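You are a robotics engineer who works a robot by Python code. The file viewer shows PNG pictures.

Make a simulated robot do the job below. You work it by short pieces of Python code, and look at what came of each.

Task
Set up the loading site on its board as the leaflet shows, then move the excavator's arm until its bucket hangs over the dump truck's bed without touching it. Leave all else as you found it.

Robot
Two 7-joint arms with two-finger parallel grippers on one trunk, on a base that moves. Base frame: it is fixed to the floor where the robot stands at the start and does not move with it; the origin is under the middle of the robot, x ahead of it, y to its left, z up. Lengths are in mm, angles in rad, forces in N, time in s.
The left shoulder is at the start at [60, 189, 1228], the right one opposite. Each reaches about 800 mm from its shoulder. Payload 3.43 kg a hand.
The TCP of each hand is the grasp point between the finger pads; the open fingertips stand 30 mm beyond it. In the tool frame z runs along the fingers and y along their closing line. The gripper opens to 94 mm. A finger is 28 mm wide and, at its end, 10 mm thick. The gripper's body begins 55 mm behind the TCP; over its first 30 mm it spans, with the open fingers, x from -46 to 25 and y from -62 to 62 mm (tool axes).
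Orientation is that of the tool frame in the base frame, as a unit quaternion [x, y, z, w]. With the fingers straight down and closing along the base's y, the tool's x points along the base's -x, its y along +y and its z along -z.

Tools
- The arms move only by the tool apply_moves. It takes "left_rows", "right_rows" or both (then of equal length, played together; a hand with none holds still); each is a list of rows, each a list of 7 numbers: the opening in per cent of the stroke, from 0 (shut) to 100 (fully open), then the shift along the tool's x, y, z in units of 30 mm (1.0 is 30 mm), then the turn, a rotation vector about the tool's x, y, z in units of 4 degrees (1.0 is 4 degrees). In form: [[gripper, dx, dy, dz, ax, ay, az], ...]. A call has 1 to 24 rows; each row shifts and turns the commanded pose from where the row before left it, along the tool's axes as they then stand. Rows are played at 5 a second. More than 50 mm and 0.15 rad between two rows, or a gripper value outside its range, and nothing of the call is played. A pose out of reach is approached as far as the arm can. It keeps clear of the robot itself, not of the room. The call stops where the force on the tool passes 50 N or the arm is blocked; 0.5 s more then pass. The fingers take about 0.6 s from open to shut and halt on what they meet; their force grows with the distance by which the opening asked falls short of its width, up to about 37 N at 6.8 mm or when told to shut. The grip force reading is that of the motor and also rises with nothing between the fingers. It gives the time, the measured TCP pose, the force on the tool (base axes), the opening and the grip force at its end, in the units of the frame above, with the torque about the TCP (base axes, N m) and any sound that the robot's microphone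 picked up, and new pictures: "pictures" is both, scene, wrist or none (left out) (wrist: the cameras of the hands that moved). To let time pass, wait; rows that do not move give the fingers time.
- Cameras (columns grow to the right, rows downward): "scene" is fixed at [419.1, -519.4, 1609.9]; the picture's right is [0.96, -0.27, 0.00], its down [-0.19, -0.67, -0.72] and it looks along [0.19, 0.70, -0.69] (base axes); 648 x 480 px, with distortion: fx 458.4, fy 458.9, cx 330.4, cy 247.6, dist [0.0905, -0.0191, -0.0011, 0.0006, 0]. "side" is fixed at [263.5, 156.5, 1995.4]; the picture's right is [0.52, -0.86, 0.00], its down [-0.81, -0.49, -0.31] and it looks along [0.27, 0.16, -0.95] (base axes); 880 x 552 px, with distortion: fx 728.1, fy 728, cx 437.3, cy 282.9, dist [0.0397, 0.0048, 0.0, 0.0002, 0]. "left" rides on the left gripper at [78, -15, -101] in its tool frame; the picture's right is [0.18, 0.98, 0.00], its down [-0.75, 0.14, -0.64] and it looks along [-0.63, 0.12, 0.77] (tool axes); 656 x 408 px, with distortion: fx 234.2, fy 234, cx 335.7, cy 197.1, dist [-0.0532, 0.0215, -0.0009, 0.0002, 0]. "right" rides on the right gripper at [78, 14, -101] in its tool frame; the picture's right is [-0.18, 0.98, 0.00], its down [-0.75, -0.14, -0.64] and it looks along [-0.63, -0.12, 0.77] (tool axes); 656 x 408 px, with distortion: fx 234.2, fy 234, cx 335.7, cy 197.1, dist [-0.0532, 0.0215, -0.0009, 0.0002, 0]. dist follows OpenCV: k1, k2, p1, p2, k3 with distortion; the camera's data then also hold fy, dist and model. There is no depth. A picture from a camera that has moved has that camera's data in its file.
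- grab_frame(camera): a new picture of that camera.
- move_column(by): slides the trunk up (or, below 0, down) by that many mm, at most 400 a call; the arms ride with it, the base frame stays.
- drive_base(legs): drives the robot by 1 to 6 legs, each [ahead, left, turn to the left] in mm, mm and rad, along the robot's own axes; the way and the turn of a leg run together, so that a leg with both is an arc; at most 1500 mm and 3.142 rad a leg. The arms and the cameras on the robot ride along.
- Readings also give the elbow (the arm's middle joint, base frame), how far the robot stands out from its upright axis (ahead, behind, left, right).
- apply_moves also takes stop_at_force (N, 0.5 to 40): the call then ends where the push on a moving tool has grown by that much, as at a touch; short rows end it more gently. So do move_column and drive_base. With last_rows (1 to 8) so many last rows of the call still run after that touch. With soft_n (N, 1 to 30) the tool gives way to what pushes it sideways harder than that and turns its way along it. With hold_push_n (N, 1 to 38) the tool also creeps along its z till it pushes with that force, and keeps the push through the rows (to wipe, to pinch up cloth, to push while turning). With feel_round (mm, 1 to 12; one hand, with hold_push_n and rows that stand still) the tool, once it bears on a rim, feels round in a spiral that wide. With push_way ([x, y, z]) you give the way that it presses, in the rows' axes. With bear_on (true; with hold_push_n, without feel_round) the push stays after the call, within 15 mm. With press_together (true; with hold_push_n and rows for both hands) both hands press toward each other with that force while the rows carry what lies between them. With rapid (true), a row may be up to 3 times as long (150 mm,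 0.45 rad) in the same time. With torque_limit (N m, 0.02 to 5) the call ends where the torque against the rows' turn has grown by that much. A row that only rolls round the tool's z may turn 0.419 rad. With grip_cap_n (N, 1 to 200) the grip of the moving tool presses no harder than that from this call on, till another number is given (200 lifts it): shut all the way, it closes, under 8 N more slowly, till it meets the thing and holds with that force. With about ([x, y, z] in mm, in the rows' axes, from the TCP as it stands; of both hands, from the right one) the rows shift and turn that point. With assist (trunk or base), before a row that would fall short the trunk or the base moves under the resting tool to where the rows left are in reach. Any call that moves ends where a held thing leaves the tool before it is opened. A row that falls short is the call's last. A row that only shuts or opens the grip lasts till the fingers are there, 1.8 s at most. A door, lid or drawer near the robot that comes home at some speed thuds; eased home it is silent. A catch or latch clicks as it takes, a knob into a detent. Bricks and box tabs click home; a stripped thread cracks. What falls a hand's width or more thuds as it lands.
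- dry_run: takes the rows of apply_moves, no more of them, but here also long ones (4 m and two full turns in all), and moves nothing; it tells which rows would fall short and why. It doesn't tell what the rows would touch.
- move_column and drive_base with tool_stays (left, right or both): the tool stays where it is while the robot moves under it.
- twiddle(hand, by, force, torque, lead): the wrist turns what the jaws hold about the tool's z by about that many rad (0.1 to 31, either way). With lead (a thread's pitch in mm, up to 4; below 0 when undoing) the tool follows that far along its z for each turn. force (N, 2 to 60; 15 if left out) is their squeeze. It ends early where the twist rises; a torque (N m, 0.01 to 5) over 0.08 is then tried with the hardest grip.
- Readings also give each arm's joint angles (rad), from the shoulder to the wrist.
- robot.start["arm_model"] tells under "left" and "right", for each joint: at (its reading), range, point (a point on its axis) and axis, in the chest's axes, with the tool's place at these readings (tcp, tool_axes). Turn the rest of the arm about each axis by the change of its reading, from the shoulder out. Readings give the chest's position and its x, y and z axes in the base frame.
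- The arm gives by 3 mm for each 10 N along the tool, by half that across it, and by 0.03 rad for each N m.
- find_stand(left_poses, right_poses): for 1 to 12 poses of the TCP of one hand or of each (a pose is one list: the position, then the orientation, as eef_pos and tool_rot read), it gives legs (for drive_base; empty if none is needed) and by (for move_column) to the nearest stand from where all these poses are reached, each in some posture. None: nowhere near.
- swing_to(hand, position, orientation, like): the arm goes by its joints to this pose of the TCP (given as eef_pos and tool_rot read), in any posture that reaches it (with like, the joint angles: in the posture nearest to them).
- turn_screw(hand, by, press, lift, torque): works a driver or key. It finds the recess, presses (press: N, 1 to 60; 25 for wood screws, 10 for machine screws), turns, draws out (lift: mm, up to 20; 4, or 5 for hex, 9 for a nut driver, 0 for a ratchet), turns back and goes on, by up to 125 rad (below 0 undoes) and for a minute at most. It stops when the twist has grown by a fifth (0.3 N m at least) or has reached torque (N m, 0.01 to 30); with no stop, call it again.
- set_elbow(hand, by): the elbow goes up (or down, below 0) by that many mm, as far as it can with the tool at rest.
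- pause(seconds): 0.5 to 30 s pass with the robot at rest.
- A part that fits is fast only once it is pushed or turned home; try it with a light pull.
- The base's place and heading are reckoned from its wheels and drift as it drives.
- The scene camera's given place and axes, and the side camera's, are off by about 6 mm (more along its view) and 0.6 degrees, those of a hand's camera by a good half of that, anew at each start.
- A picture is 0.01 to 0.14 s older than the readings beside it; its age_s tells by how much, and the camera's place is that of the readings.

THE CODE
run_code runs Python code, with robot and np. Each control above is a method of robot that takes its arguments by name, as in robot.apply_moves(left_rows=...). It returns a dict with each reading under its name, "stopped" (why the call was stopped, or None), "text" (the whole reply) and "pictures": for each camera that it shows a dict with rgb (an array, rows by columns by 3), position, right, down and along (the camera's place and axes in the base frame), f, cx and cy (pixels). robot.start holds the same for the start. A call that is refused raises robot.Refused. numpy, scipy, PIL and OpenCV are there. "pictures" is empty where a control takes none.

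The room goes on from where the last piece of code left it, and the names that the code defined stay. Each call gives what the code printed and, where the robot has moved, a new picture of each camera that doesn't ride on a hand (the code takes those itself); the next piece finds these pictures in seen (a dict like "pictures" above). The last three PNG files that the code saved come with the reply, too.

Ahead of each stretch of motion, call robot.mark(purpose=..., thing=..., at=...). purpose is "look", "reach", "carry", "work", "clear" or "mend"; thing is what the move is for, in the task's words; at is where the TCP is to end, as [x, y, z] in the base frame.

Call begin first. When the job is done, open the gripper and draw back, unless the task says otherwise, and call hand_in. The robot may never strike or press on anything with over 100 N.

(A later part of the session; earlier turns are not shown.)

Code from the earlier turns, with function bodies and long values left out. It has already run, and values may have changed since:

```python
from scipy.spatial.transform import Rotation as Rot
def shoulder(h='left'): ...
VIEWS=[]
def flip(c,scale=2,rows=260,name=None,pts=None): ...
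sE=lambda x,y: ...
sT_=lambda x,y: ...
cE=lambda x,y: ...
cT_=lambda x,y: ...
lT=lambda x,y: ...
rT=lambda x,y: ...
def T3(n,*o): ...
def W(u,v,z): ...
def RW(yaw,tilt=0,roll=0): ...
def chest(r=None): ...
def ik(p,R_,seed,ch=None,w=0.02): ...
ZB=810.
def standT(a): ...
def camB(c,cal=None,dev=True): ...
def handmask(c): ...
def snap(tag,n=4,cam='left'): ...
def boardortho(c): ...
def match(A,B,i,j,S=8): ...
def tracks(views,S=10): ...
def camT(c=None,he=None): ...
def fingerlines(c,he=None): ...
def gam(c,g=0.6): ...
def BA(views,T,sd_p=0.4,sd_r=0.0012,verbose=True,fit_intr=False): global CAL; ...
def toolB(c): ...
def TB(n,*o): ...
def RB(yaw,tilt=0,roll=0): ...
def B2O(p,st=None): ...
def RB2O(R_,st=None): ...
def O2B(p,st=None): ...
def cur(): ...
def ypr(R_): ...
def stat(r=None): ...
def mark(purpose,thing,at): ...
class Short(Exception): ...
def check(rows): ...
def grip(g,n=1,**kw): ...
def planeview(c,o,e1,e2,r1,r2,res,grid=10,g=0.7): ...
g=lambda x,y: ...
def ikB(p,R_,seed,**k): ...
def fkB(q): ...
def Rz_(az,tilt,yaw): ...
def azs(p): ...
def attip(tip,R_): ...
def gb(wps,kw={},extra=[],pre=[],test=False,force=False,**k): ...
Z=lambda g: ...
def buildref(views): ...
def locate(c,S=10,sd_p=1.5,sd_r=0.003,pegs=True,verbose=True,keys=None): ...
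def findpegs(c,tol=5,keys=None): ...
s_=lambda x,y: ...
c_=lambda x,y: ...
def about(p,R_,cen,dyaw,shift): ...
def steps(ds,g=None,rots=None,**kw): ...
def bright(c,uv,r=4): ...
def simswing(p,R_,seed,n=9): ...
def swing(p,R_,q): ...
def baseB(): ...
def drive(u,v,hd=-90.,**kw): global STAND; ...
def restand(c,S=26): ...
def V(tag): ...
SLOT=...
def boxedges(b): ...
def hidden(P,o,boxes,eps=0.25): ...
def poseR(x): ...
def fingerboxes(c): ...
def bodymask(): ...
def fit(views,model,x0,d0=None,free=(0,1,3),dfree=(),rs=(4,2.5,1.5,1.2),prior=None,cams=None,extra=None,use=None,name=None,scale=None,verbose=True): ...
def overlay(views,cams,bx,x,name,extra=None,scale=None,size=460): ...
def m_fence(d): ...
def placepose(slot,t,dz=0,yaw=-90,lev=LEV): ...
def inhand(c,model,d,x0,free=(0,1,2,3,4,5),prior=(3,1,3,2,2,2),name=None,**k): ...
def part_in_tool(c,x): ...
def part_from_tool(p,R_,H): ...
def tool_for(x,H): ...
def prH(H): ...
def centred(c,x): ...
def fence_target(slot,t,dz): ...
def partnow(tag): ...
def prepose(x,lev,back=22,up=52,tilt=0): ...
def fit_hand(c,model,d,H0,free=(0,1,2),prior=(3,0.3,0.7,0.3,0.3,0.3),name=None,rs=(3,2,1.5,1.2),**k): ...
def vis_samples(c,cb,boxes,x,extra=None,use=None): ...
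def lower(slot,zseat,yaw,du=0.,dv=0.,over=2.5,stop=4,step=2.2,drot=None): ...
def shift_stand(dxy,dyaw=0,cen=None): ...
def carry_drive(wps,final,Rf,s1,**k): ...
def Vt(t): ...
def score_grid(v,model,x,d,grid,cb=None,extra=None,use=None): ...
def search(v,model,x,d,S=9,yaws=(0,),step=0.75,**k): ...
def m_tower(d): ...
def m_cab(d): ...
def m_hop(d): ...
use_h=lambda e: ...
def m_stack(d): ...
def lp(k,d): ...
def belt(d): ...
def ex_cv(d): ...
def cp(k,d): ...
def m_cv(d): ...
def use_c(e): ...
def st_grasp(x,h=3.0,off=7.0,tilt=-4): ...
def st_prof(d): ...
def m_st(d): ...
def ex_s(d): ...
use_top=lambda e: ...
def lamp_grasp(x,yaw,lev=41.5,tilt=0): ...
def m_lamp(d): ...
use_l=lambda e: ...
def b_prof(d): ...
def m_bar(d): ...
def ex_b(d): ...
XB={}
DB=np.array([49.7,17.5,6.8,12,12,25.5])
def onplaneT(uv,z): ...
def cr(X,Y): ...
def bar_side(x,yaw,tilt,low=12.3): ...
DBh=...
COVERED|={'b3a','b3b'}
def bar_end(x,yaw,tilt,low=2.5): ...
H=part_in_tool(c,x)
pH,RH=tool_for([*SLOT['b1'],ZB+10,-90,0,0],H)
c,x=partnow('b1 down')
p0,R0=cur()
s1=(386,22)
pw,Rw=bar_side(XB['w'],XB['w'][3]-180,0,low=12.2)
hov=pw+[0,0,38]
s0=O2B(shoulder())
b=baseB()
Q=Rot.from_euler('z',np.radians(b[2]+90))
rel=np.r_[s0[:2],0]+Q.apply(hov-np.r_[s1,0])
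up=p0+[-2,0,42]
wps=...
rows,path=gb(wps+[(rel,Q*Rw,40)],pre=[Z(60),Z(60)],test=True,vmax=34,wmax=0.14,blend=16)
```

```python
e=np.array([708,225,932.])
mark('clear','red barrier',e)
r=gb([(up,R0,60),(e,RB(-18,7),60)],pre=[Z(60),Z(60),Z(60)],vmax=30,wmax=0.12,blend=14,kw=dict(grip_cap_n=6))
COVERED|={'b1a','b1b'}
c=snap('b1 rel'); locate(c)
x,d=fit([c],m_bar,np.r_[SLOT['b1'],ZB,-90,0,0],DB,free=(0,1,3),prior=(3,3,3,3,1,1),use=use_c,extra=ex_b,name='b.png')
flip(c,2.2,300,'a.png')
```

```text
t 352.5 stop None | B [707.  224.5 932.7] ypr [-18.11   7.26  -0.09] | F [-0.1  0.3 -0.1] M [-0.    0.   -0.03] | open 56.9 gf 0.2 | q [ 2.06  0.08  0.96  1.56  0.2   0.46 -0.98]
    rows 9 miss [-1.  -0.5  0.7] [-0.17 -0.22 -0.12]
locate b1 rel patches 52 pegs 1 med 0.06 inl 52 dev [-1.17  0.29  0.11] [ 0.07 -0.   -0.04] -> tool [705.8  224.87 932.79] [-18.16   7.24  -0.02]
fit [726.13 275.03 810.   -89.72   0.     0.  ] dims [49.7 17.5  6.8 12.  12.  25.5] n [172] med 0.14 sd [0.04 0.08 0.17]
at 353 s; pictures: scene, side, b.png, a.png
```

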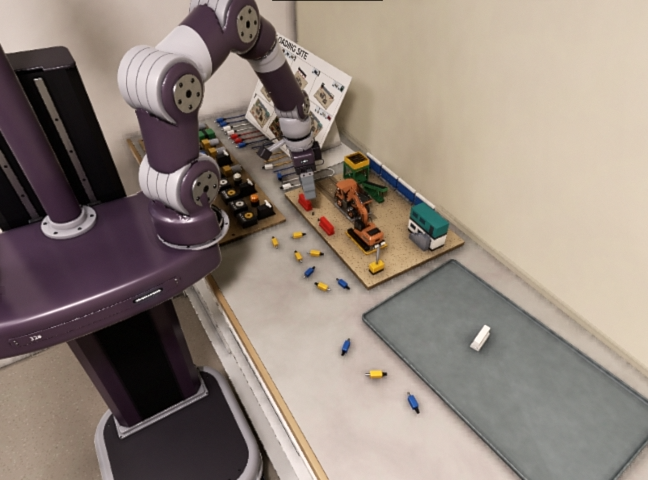

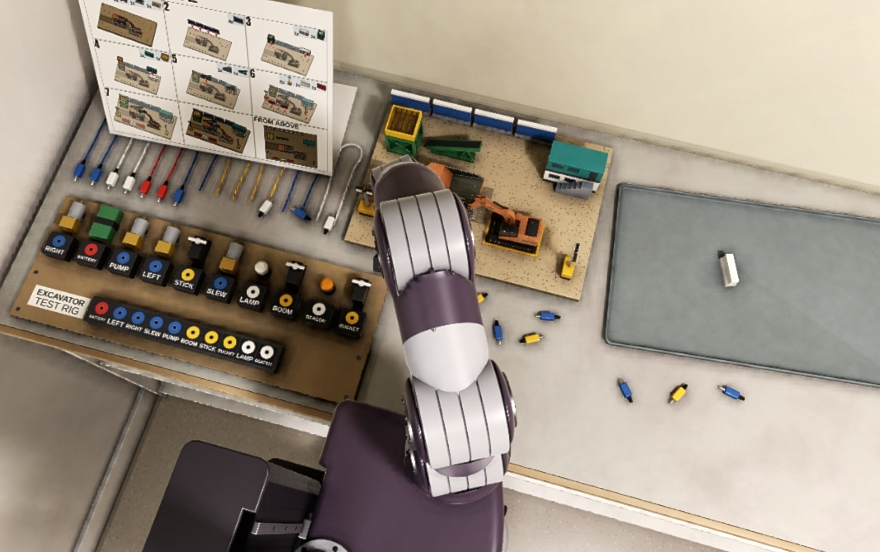

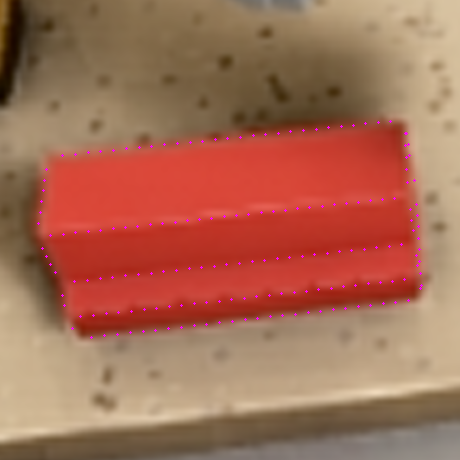

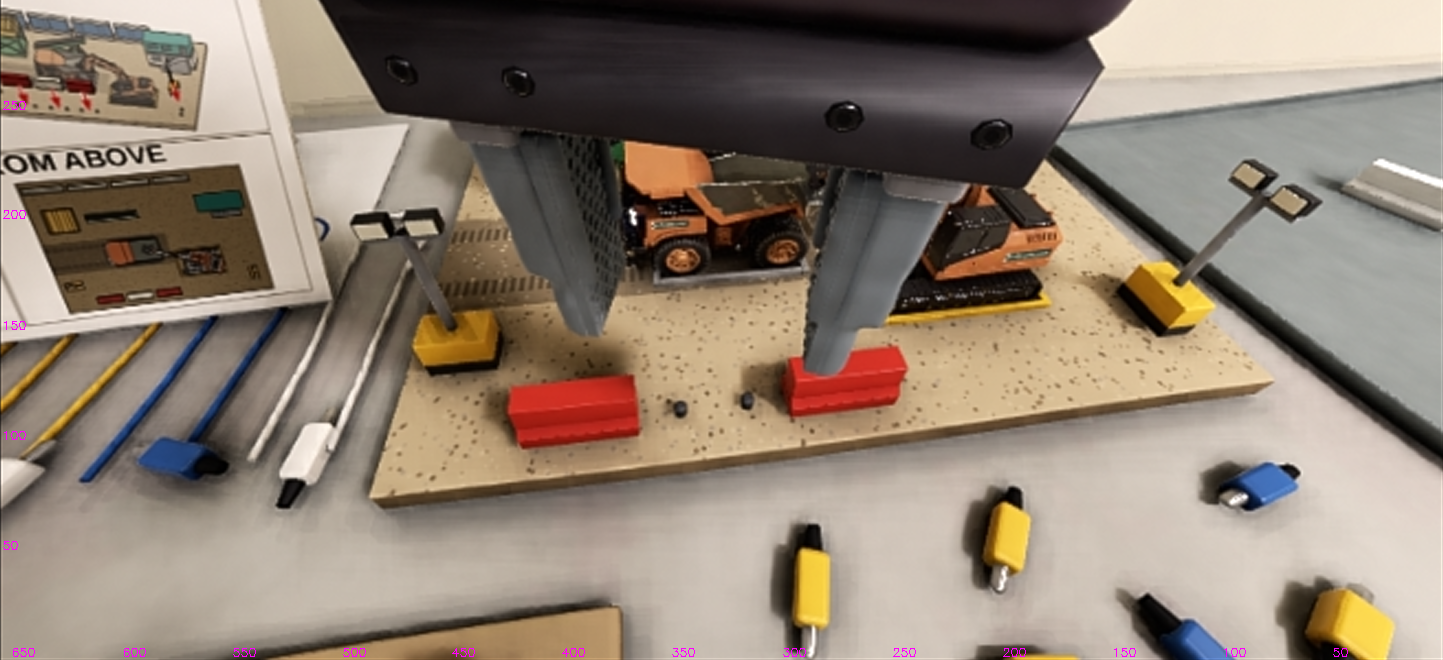

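```python
mark('reach','white barrier',pw)
wps=[((700,60,960),RB(-65,0),48),((715,-70,960),RB(-108,0),42),((790,-185,925),RB(-148,0),40)]
r=carry_drive(wps,hov,Rw,s1,g=40,vmax=34,wmax=0.14,blend=16)
c=snap('w hover')
x,d=fit([c],m_bar,XB['w'],DB,free=(0,1,3),prior=(8,8,3,8,1,1),use=use_c,extra=ex_b,name='b.png')
flip(c,2.2,300,'a.png')
```

```text
before the drive at [ 819.8 -242.6  878.5]
t 357.0 stop None | B [ 820.1 -244.2  879.4] ypr [-160.32    0.33   -0.41] | F [ 0.2 -0.7 -0.4] M [-0.01  0.   -0.01] | open 37.6 gf 0.1 | q [ 0.94  1.06  0.36  0.77  0.    0.96 -2.16]
    rows 20 miss [ 0.4 -1.7  0.9] [0.27 0.45 0.21]
t 358.4 stop None | B [ 823.6 -302.5  878. ] ypr [-1.6028e+02  2.5000e-01 -7.0000e-02] | F [-0.   0.3  0.5] M [ 0.01 -0.03 -0.03] | open 37.6 gf 0.0 | q [ 0.94  1.06  0.36  0.77  0.    0.96 -2.17]
base [198.4  76.2 -90.2] shoulder [ 390.    16.2 1145.5] stand 15
fit [ 823.03 -298.52  798.3    19.72    0.      0.  ] dims [49.7 17.5  6.8 12.  12.  25.5] n [214] med 0.25 sd [0.06 0.04 0.13]
at 358 s; pictures: scene, side, b.png, a.png
```

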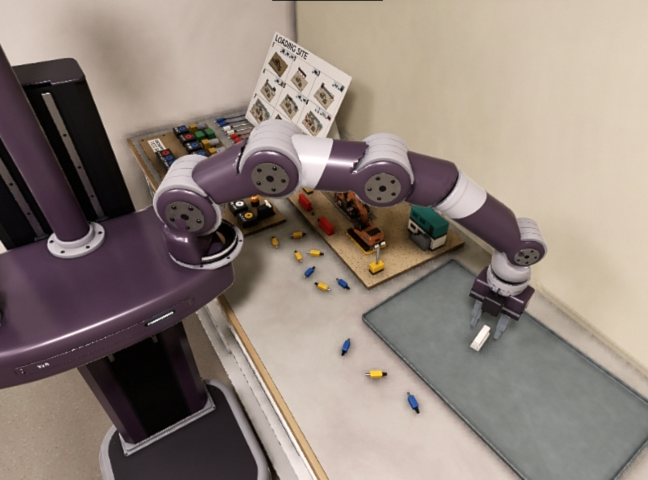

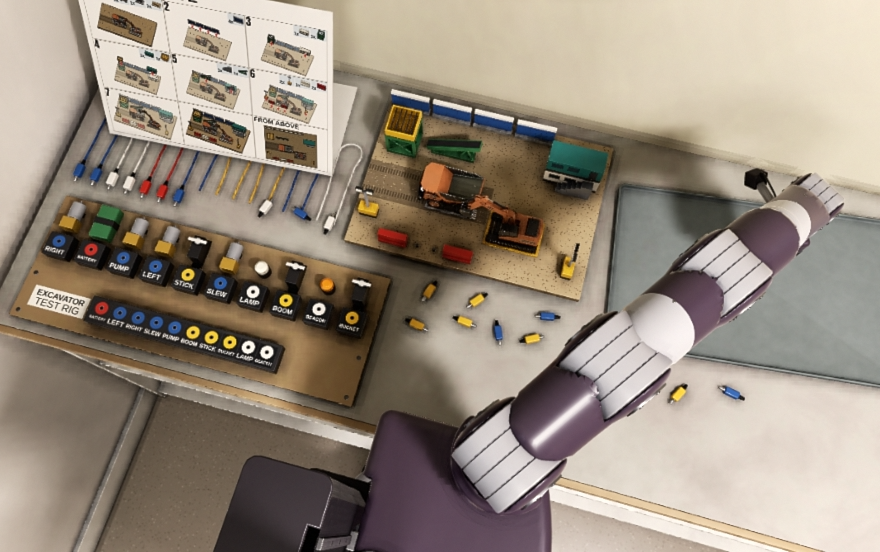

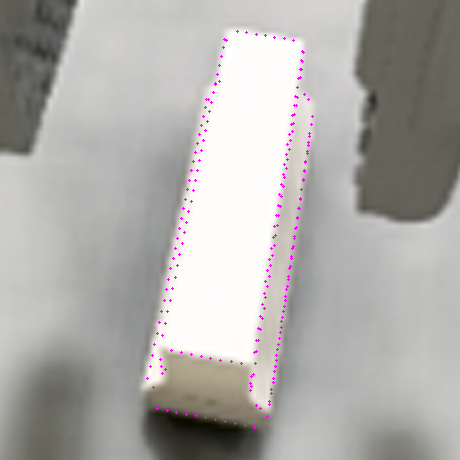

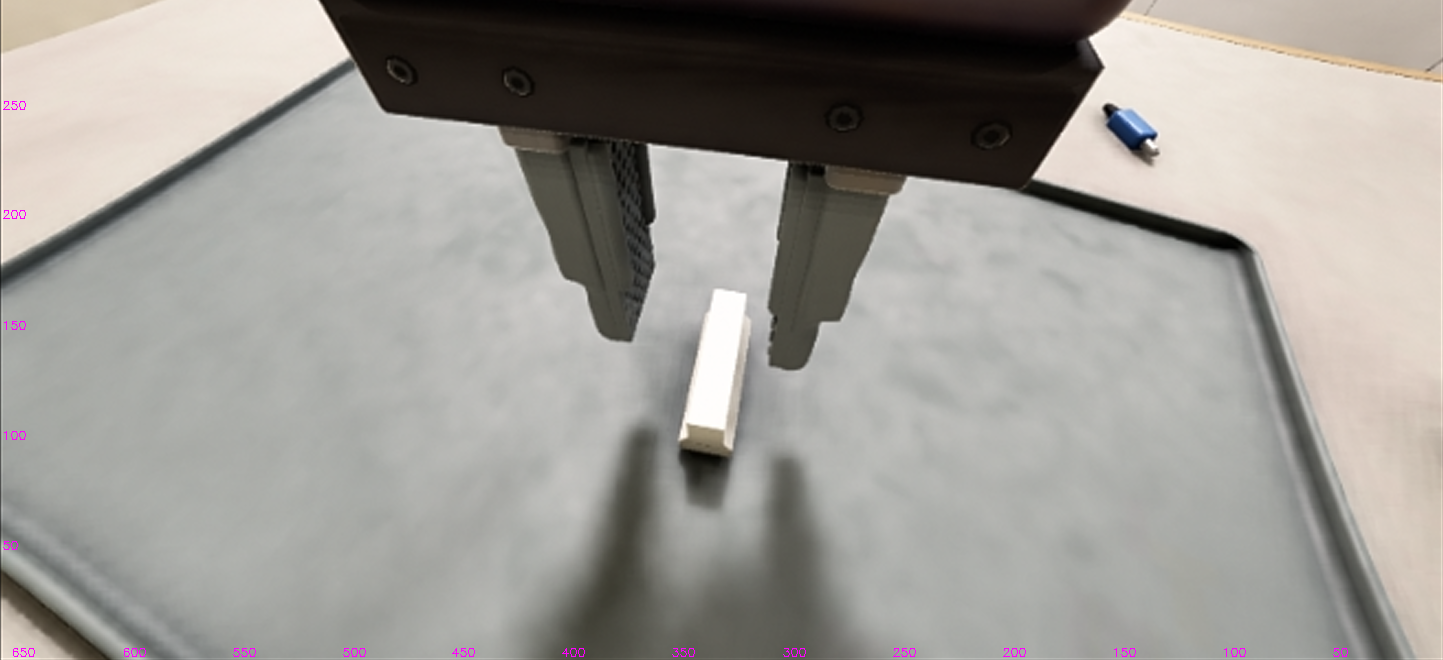

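```python
XB['w']=x.copy()
pw,Rw=bar_side(x,x[3]-180,0,low=12.2)
mark('reach','white barrier',pw)
r=gb([(pw,Rw,28)],vmax=14,blend=7)
c=snap('w down')
x2,d=fit([c],m_bar,x,DB,free=(0,1,3),prior=(8,8,3,8,1,1),use=use_c,extra=ex_b,name='b.png')
print(toolB(c)[0]-pw, DBh)
```

```text
t 360.7 stop None | B [ 823.6 -295.   842.5] ypr [-1.6027e+02 -3.0000e-02 -1.0000e-02] | F [ 0.1  0.2 -0. ] M [0.01 0.01 0.01] | open 25.7 gf 0.0 | q [ 0.95  1.16  0.31  0.79  0.    0.88 -2.17]
    rows 4 miss [0.5 3.5 2. ] [ 0.02 -0.02  0.01]
fit [ 823.46 -297.09  798.3    19.81    0.      0.  ] dims [49.7 17.5  6.8 12.  12.  25.5] n [230] med 0.31 sd [0.06 0.04 0.15]
[0.53399594 3.48211965 2.04488901] [49.58576019 18.42240323  7.92515215 12.03432869 10.96857336 26.        ]
at 361 s; pictures: scene, side, b.png
```

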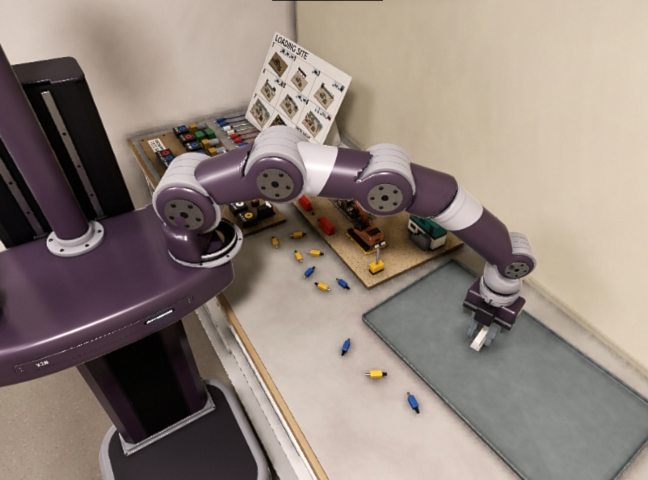

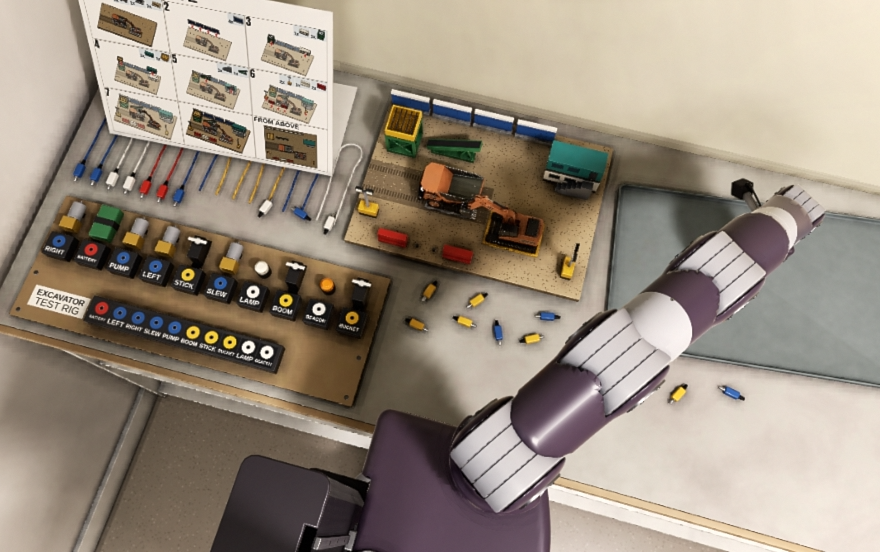

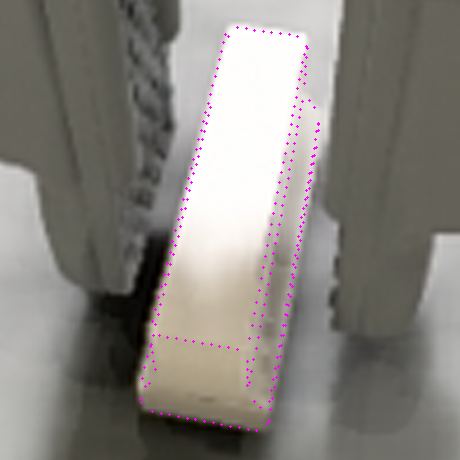

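```python
x3,d=fit([c],m_bar,x2,DB,free=(0,1,2,3),prior=(8,8,3,8,1,1),use=use_c,extra=ex_b)
pw,Rw=bar_side(x2,x2[3]-180,0,low=12.2)
p,R_=toolB(c); d_=pw-p; print(d_)
r=steps([d_],g=22)
c=snap('w down2')
x2,d=fit([c],m_bar,x2,DB,free=(0,1,3),prior=(8,8,3,8,1,1),use=use_c,extra=ex_b,name='b.png')
print(toolB(c)[0]-bar_side(x2,x2[3]-180,0,low=12.2)[0])
Hw=part_in_tool(c,x2); prH(Hw)
```

```text
fit [ 824.12 -296.59  800.18   19.66    0.      0.  ] dims [49.7 17.5  6.8 12.  12.  25.5] n [229] med 0.24 sd [0.13 0.09 0.3  0.15]
[-0.10116453 -2.05097817 -2.04488901]
t 362.1 stop None | B [ 822.9 -298.1  839.1] ypr [-1.6034e+02  4.0000e-02 -1.1000e-01] | F [ 0.5 -0.5 -0.2] M [0.02 0.   0.03] | open 20.0 gf 0.1 | q [ 0.94  1.16  0.31  0.78  0.    0.88 -2.17]
fit [ 824.   -298.36  798.3    19.99    0.      0.  ] dims [49.7 17.5  6.8 12.  12.  25.5] n [206] med 0.29 sd [0.06 0.04 0.16]
[-1.13152336  0.24674529 -1.3881618 ]
in tool [ 1.01  0.69 40.81] [7.0000e-02 1.7000e-01 1.7967e+02]
at 362 s; pictures: scene, side, b.png
```

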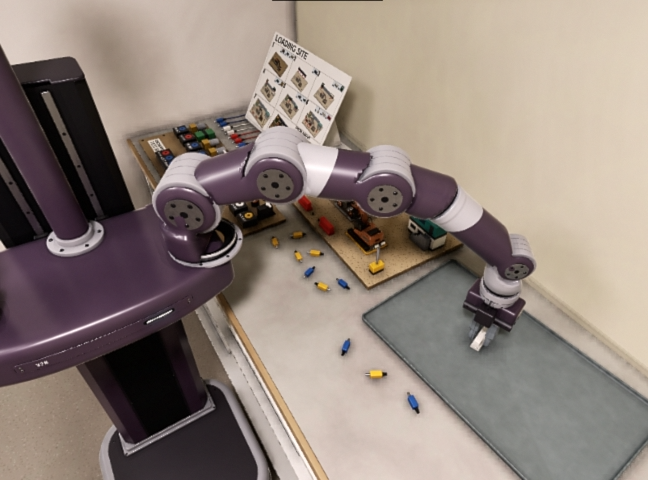

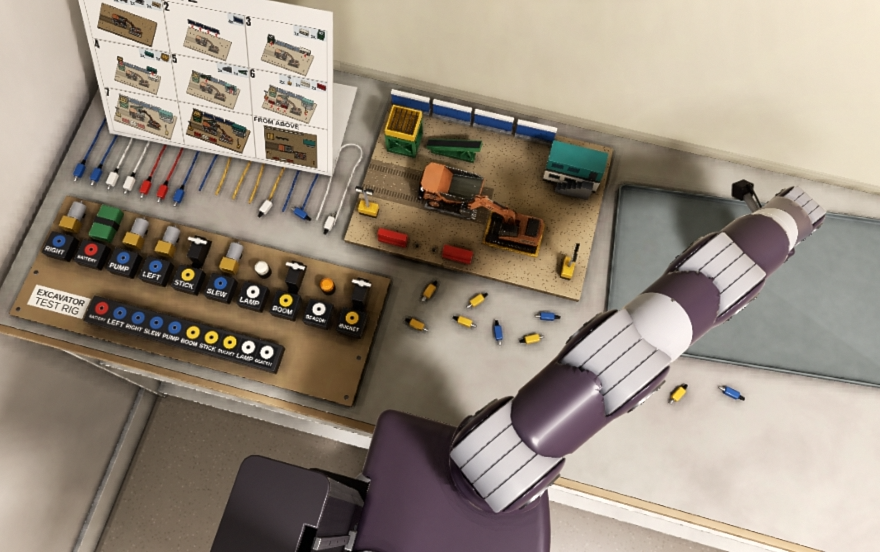

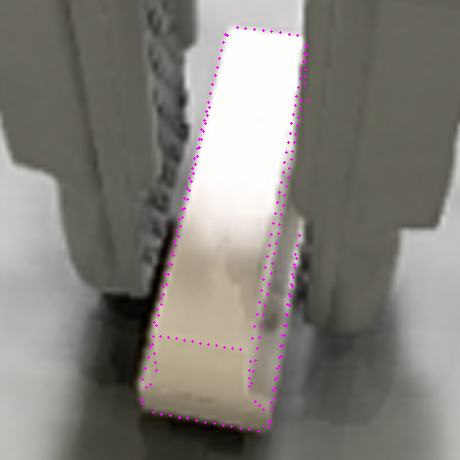

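```python
r=grip(0,grip_cap_n=6)
c=snap('w held')
x4,d=fit([c],m_bar,x2,DB,free=(0,1,3),prior=(8,8,3,8,1,1),use=use_c,extra=ex_b,name='b.png')
H=part_in_tool(c,x4); prH(H)
x5,d=fit([c],m_bar,x4,DB,free=(0,1,2,3),prior=(8,8,3,8,1,1),use=use_c,extra=ex_b); prH(part_in_tool(c,x5))
for t in ['b3 hover','b3 down']:
    cc=Vt(t); print(t,cc['open'],toolB(cc)[0].round(2),ypr(toolB(cc)[1]))
print([ (v['tag'],v['open']) for v in VIEWS[-22:]])
```

```text
t 363.1 stop None | B [ 821.9 -297.4  840.9] ypr [-1.6018e+02 -9.0000e-02 -5.0000e-02] | F [0.3 0.6 2.1] M [-0.   -0.01 -0.01] | open 11.5 gf 5.8 | q [ 0.94  1.16  0.31  0.78 -0.    0.88 -2.17]
fit [ 822.63 -297.55  798.3    20.47    0.      0.  ] dims [49.7 17.5  6.8 12.  12.  25.5] n [82] med 0.24 sd [0.1  0.22 0.67]
in tool [ 0.51  0.44 42.65] [-1.5000e-01  8.0000e-02  1.7936e+02]
fit [ 823.86 -296.4   802.41   20.2     0.      0.  ] dims [49.7 17.5  6.8 12.  12.  25.5] n [89] med 0.24 sd [0.27 0.23 0.88 0.25]
in tool [ 2.06 -0.23 38.54] [-1.5000e-01  8.0000e-02  1.7962e+02]
b3 hover 11.2 [722.85 152.52 865.26] [91.11 11.65 -2.53]
b3 down 11.2 [724.42 152.02 859.82] [90.63 11.49 -2.35]
[('l2 held', 17.4), ('l2 hover', 17.4), ('l2 down', 17.4), ('l2 down2', 17.4), ('l2 rel', 37.2), ('rB pre', 35.8), ('rB at', 26.2), ('rB held', 11.3), ('b3 hover', 11.2), ('b3 down', 11.2), ('b3 rel', 26.3), ('rA pre', 65.3), ('rA at', 60.9), ('rA held', 49.5), ('b1 high', 49.5), ('b1 hover', 49.5), ('b1 down', 49.5), ('b1 rel', 56.9), ('w hover', 37.6), ('w down', 25.7), ('w down2', 20.0), ('w held', 11.5)]
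at 363 s; pictures: scene, side, b.png
```

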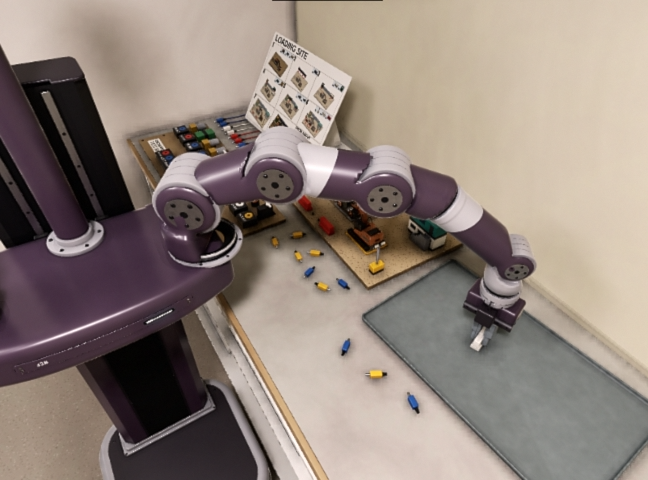

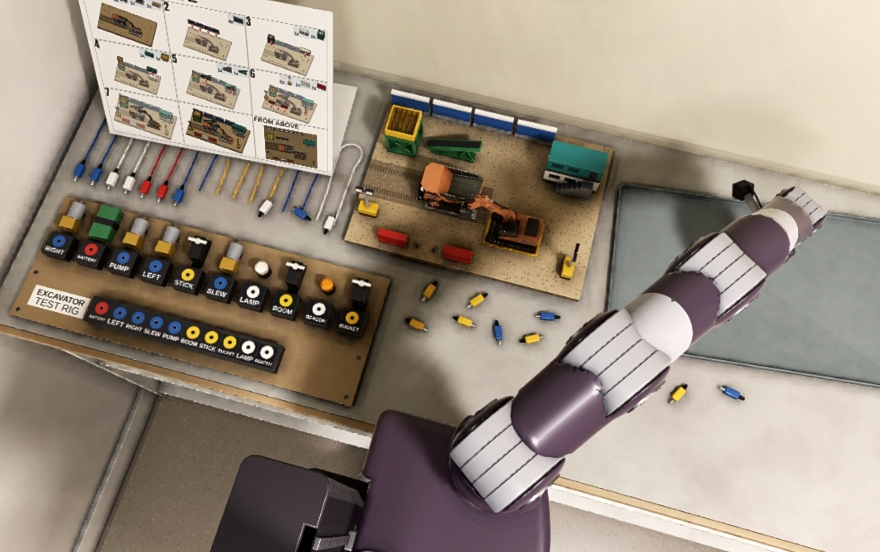

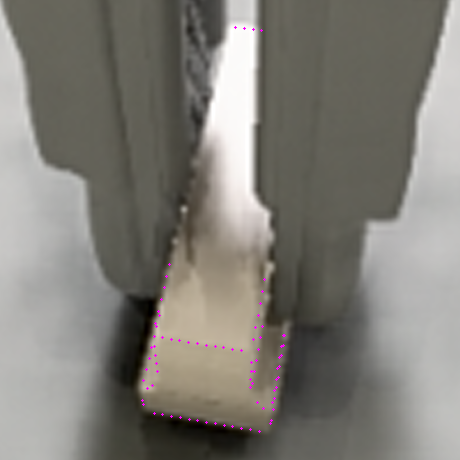

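```python
Rn=Rot.from_quat([0,1,0,0])
e=np.degrees((Hw[1]*Rot.from_quat([0,1,0,0])).as_rotvec())
H=(np.array([1.0,0.1,41.2]),Rot.from_rotvec(np.radians([0,0,180]))*Rot.from_quat([0,1,0,0]).inv()); prH(H)
pH,RH=tool_for([*SLOT['b2'],ZB+17,90,0,0],H); print(pH,ypr(RH))
p0,R0=cur()
wps=[(p0+[0,0,40],R0),((770,-175,935),RB(-142)),((712,-50,958),RB(-118)),((708,70,935),RB(-101)),(pH+[0,0,30],RH),(pH,RH)]
rows,path=gb(wps,test=True,vmax=34,blend=16)
for p,R_ in path: print(p.round(0),ypr(R_).round(0))
mark('carry','white barrier',pH+[0,0,-17])
r=gb(wps,vmax=34,blend=16)
c=snap('b2 hover')
```

```text
in tool [ 1.   0.1 41.2] [  0.   0. 180.]
[726.05 215.8  868.2 ] [-90.  -0.   0.]
20 rows: every row is in reach
[ 822. -297.  858.] [-160.   -0.   -0.]
[ 818. -288.  884.] [-159.   -0.   -0.]
[ 806. -260.  897.] [-155.   -0.   -0.]
[ 794. -232.  910.] [-151.   -0.   -0.]
[ 783. -205.  922.] [-146.   -0.   -0.]
[ 770. -176.  934.] [-142.   -0.   -0.]
[ 757. -147.  940.] [-137.   -0.    0.]
[ 743. -118.  946.] [-131.   -0.    0.]
[730. -88. 951.] [-125.   -0.    0.]
[716. -59. 956.] [-120.   -0.    0.]
[711. -27. 954.] [-115.   -0.    0.]
[710.   5. 947.] [-110.   -0.    0.]
[709.  37. 941.] [-106.   -0.    0.]
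[709.  70. 935.] [-101.   -0.    0.]
[712. 102. 927.] [-99.  -0.   0.]
[716. 133. 919.] [-96.  -0.   0.]
[720. 165. 911.] [-94.  -0.   0.]
[724. 196. 903.] [-91.  -0.   0.]
[726. 216. 885.] [-90.  -0.   0.]
[726. 216. 868.] [-90.  -0.   0.]
t 368.3 stop None | B [726.  215.  866.3] ypr [-9.012e+01 -5.000e-02  3.200e-01] | F [ 0.8  0.2 -0.5] M [-0.01  0.02  0.02] | open 11.4 gf 5.4 | q [ 2.09  0.53  0.7   1.46  0.01  0.45 -2.1 ]
    rows 20 miss [-0.  -0.8 -1.9] [ 0.05 -0.32 -0.12]
at 368 s; pictures: scene, side
```

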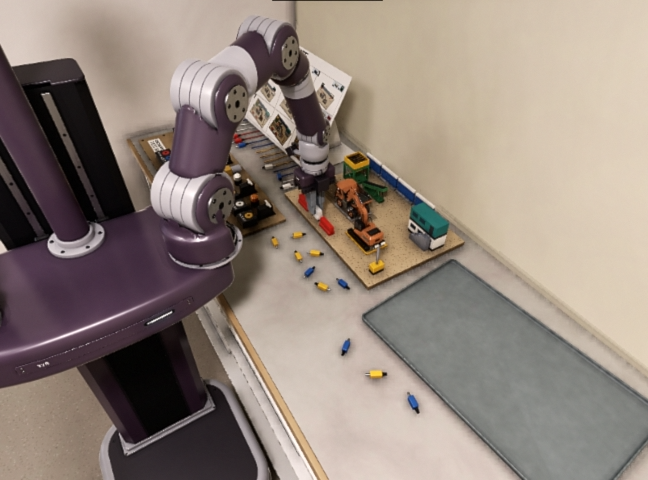

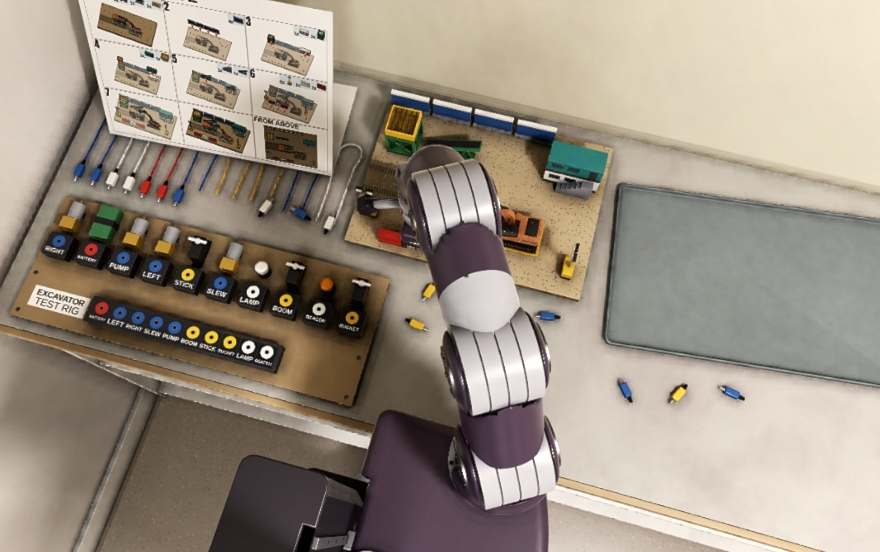

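```python
restand(c); locate(c)
H0=H
H1=fit_hand(c,m_bar,DB,H0,free=(0,1,2,4),prior=(2,0.3,3,0.3,2,0.3),name='b.png',use=use_c,extra=ex_b)
cw=Vt('w held'); H2=fit_hand(cw,m_bar,DB,H0,free=(0,1,2,4),prior=(2,0.3,3,0.3,2,0.3),name='c.png',use=use_c,extra=ex_b)
print(part_from_tool(*toolB(c),H0).round(2),part_from_tool(*toolB(c),H1).round(2))
flip(c,2.2,300,'a.png')
```

```text
restand 18 inl 16 shift [ 1.8 -1.4] 0.04
restand 20 inl 18 shift [ 0. -0.] -0.01
base [196.5  78.1 -90.2] shoulder [ 385.8   22.5 1143.2]
locate b2 hover patches 21 pegs 0 med 0.07 inl 21 dev [ 0.9  -0.11 -1.25] [-0.06  0.06  0.08] -> tool [725.14 216.28 865.16] [-9.007e+01  2.000e-02  2.500e-01]
fit [ 0.46  0.28  0.78  0.   -0.32  0.  ] dims [49.7 17.5  6.8 12.  12.  25.5] n [87] med 0.25 sd [0.23 0.1  0.53 0.34]
in tool [ 1.46 -0.18 40.42] [  0.5  -0.  180. ]
fit [1.58 0.6  4.64 0.   1.   0.  ] dims [49.7 17.5  6.8 12.  12.  25.5] n [85] med 0.24 sd [0.33 0.1  0.98 0.36]
in tool [ 2.58 -0.5  36.56] [ -1.57   0.   179.99]
[ 7.2542e+02  2.1727e+02  8.2396e+02  8.9930e+01  2.0000e-02 -2.5000e-01] [ 7.2513e+02  2.1773e+02  8.2474e+02  8.9930e+01 -3.0000e-01 -2.5000e-01]
at 368 s; pictures: b.png, c.png, a.png
```

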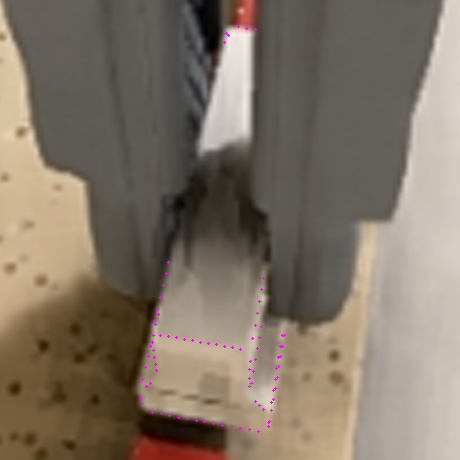

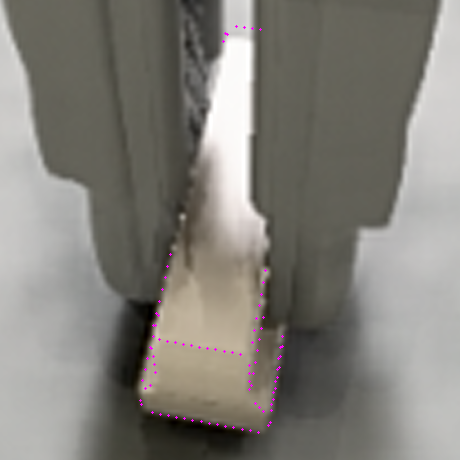

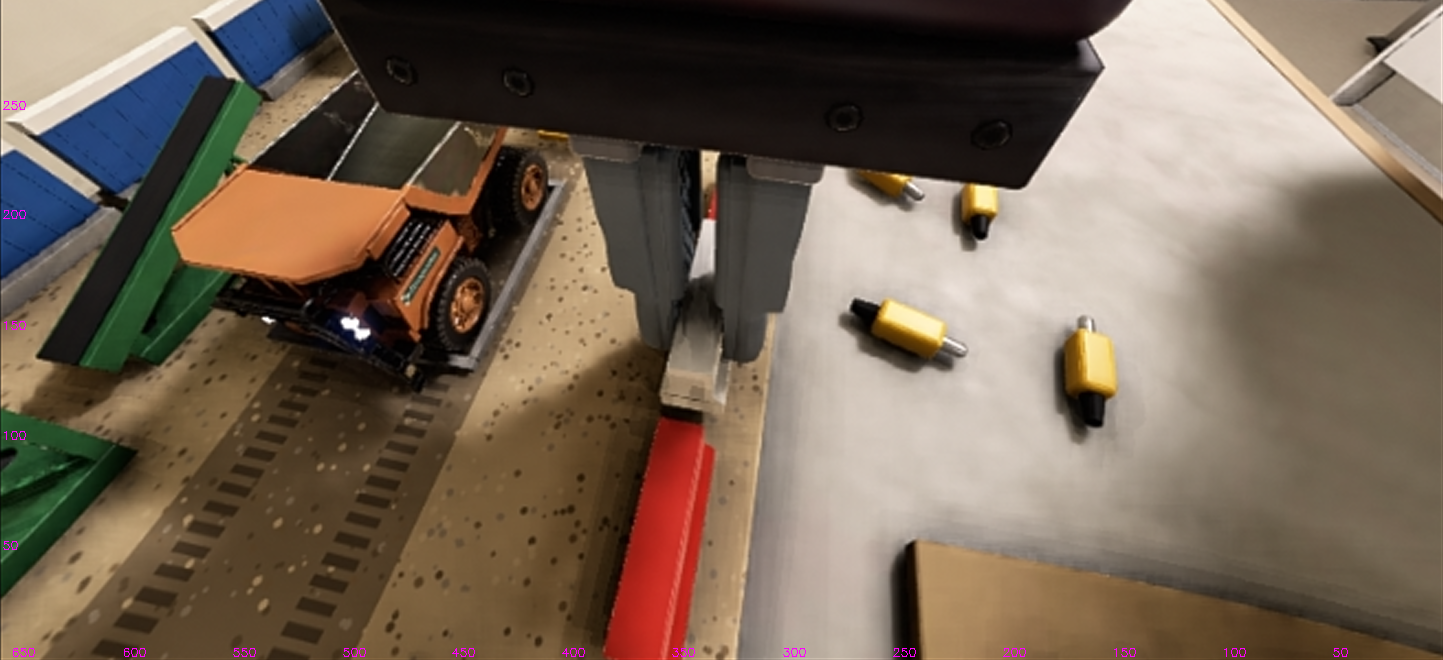

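```python
xr,d=fit([c],m_bar,np.r_[726.13,275.03,ZB,-89.72,0,0],DB,free=(0,1),prior=(3,3,3,3,1,1),use=use_c,extra=ex_b)
H=(np.array([1.15,0.0,41.0]),H0[1])
du=float(np.clip(xr[0]-726.13,-.6,.6))*0.5; dv=float(np.clip(xr[1]-275.03,-.6,.6))*0.5; print(du,dv)
r=lower('b2',ZB,90,du=du,dv=dv,stop=3)
c,x=partnow('b2 down')
flip(c,2.2,300,'a.png')
```

```text
fit [726.15 274.73 810.   -89.72   0.     0.  ] dims [49.7 17.5  6.8 12.  12.  25.5] n [188] med 0.34 sd [0.03 0.07]
0.012427531496769006 -0.15206021994544017
corr [ 0.85 -0.77 -0.  ] 0.07 down 16.7
t 369.9 stop stopped in row 5 (left hand): the force on the tool changed by as much as was asked; the commanded pose now lies on the row's line, as far along as the tool got | B [728.2 216.  861. ] ypr [-9.019e+01  4.000e-02  2.200e-01] | F [-0.1 -0.2 -0.2] M [-0.04  0.02 -0.02] | open 11.4 gf 5.2 | q [ 2.09  0.56  0.7   1.44  0.    0.44 -2.1 ]
    ["stopped in row 5 (left hand): the force on the tool changed by as much as was asked; the commanded pose now lies on the row's line, as far along as the tool got"]
locate b2 down patches 18 pegs 0 med 0.09 inl 18 dev [ 0.1  -0.16 -1.74] [ 0.02 -0.03  0.11] -> tool [728.49 215.94 859.27] [-9.008e+01  2.000e-02  2.600e-01]
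   part [ 7.2867e+02  2.1707e+02  8.1827e+02  8.9920e+01  2.0000e-02 -2.6000e-01]
at 370 s; pictures: scene, side, a.png
```

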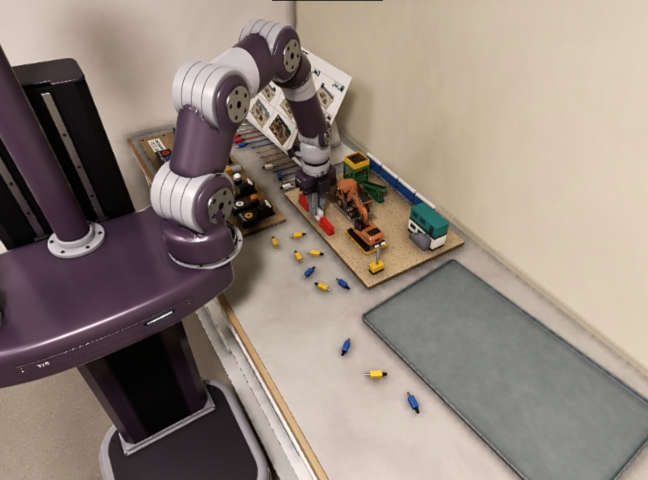

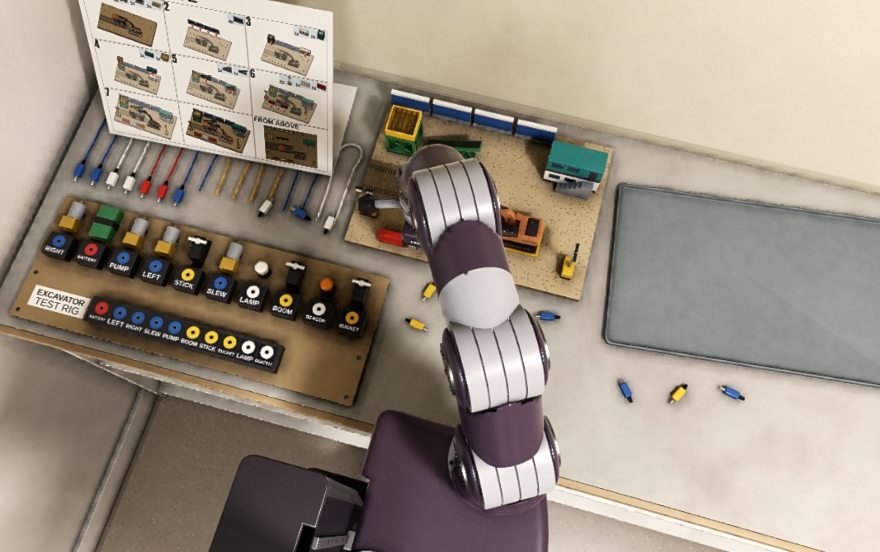

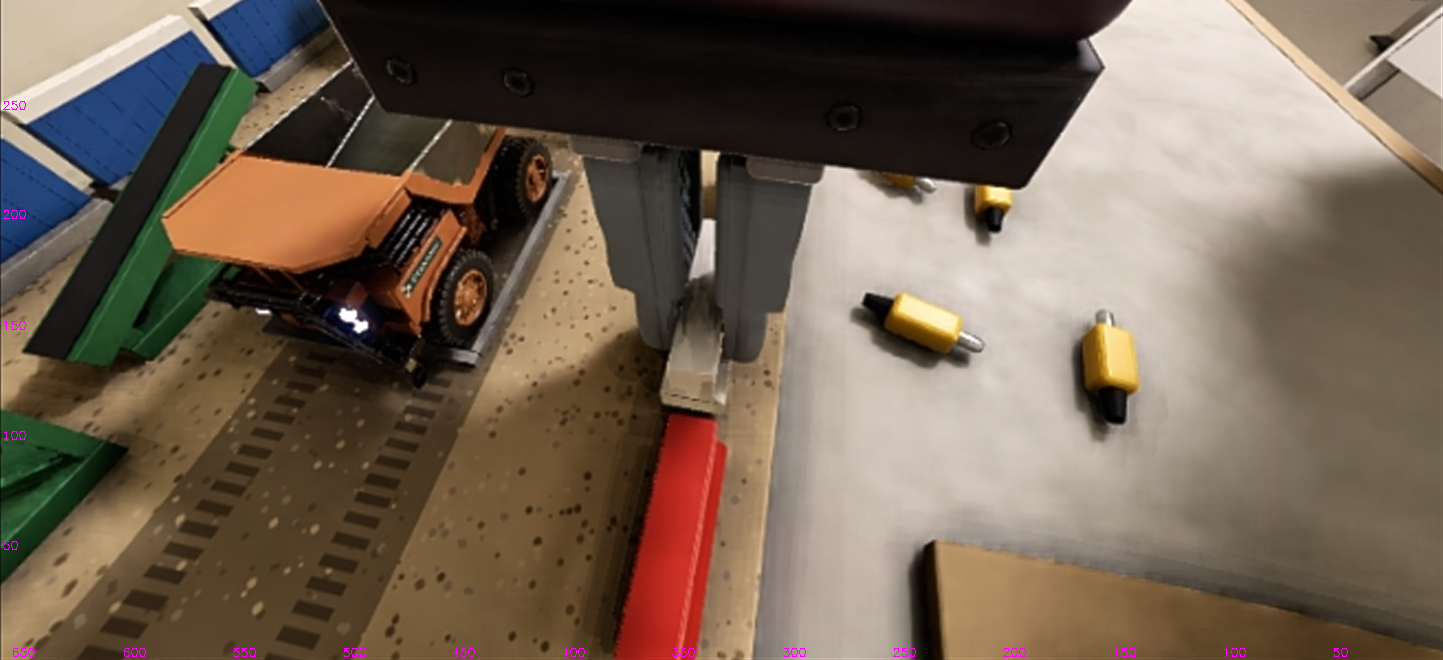

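```python
r=steps([[-2.4,-0.3,-0.8]])
c,x=partnow('b2 down2')
```

```text
t 370.5 stop None | B [725.  215.1 858.1] ypr [-9.001e+01  3.000e-02  2.600e-01] | F [ 0.2 -0.5  0.1] M [-0.02 -0.03 -0.04] | open 11.4 gf 5.3 | q [ 2.09  0.55  0.7   1.45  0.01  0.44 -2.1 ]
locate b2 down2 patches 19 pegs 0 med 0.09 inl 19 dev [0.87 0.61 0.09] [ 0.   -0.03 -0.09] -> tool [725.8  215.66 858.22] [-9.01e+01  3.00e-02  2.80e-01]
   part [ 7.2600e+02  2.1679e+02  8.1722e+02  8.9900e+01  3.0000e-02 -2.8000e-01]
at 370 s; pictures: scene, side
```

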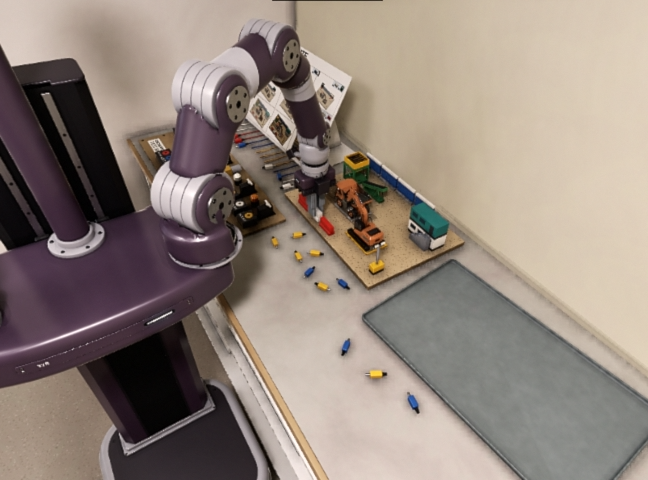

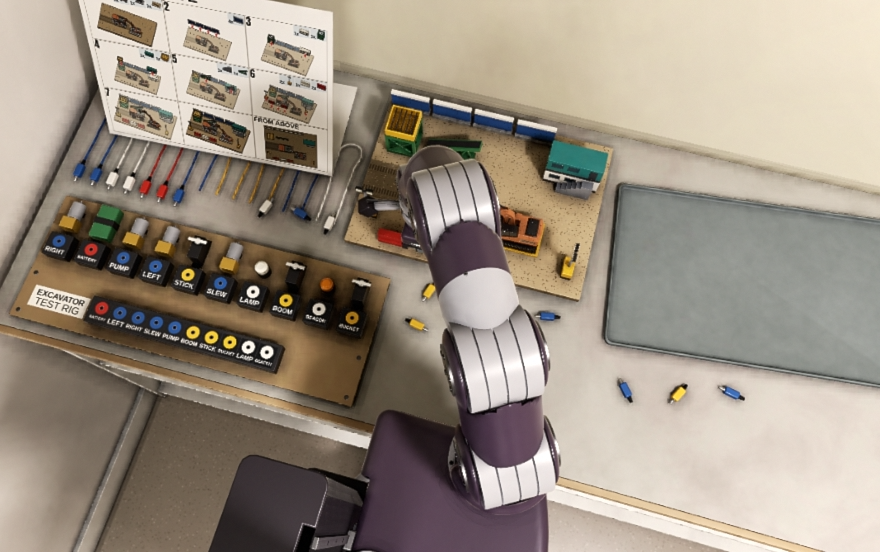

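```python
r=steps([[0,0,-2.0]]*5,stop_at_force=3)
c,x=partnow('b2 down3')
flip(c,2.2,300,'a.png')
```

```text
t 372.0 stop stopped in row 5 (left hand): the force on the tool changed by as much as was asked; the commanded pose now lies on the row's line, as far along as the tool got | B [725.9 216.6 851.1] ypr [-90.12   0.     0.15] | F [ 0.1 -0.7 -0.1] M [-0.    0.03  0.04] | open 11.4 gf 5.6 | q [ 2.09  0.57  0.7   1.44  0.    0.43 -2.1 ]
    ["stopped in row 5 (left hand): the force on the tool changed by as much as was asked; the commanded pose now lies on the row's line, as far along as the tool got"]
locate b2 down3 patches 15 pegs 0 med 0.09 inl 15 dev [-0.08 -1.1   1.16] [ 0.05 -0.08  0.06] -> tool [726.02 215.64 852.16] [-9.006e+01 -5.000e-02  2.200e-01]
   part [ 7.2618e+02  2.1682e+02  8.1116e+02  8.9940e+01 -5.0000e-02 -2.2000e-01]
at 372 s; pictures: scene, side, a.png
```

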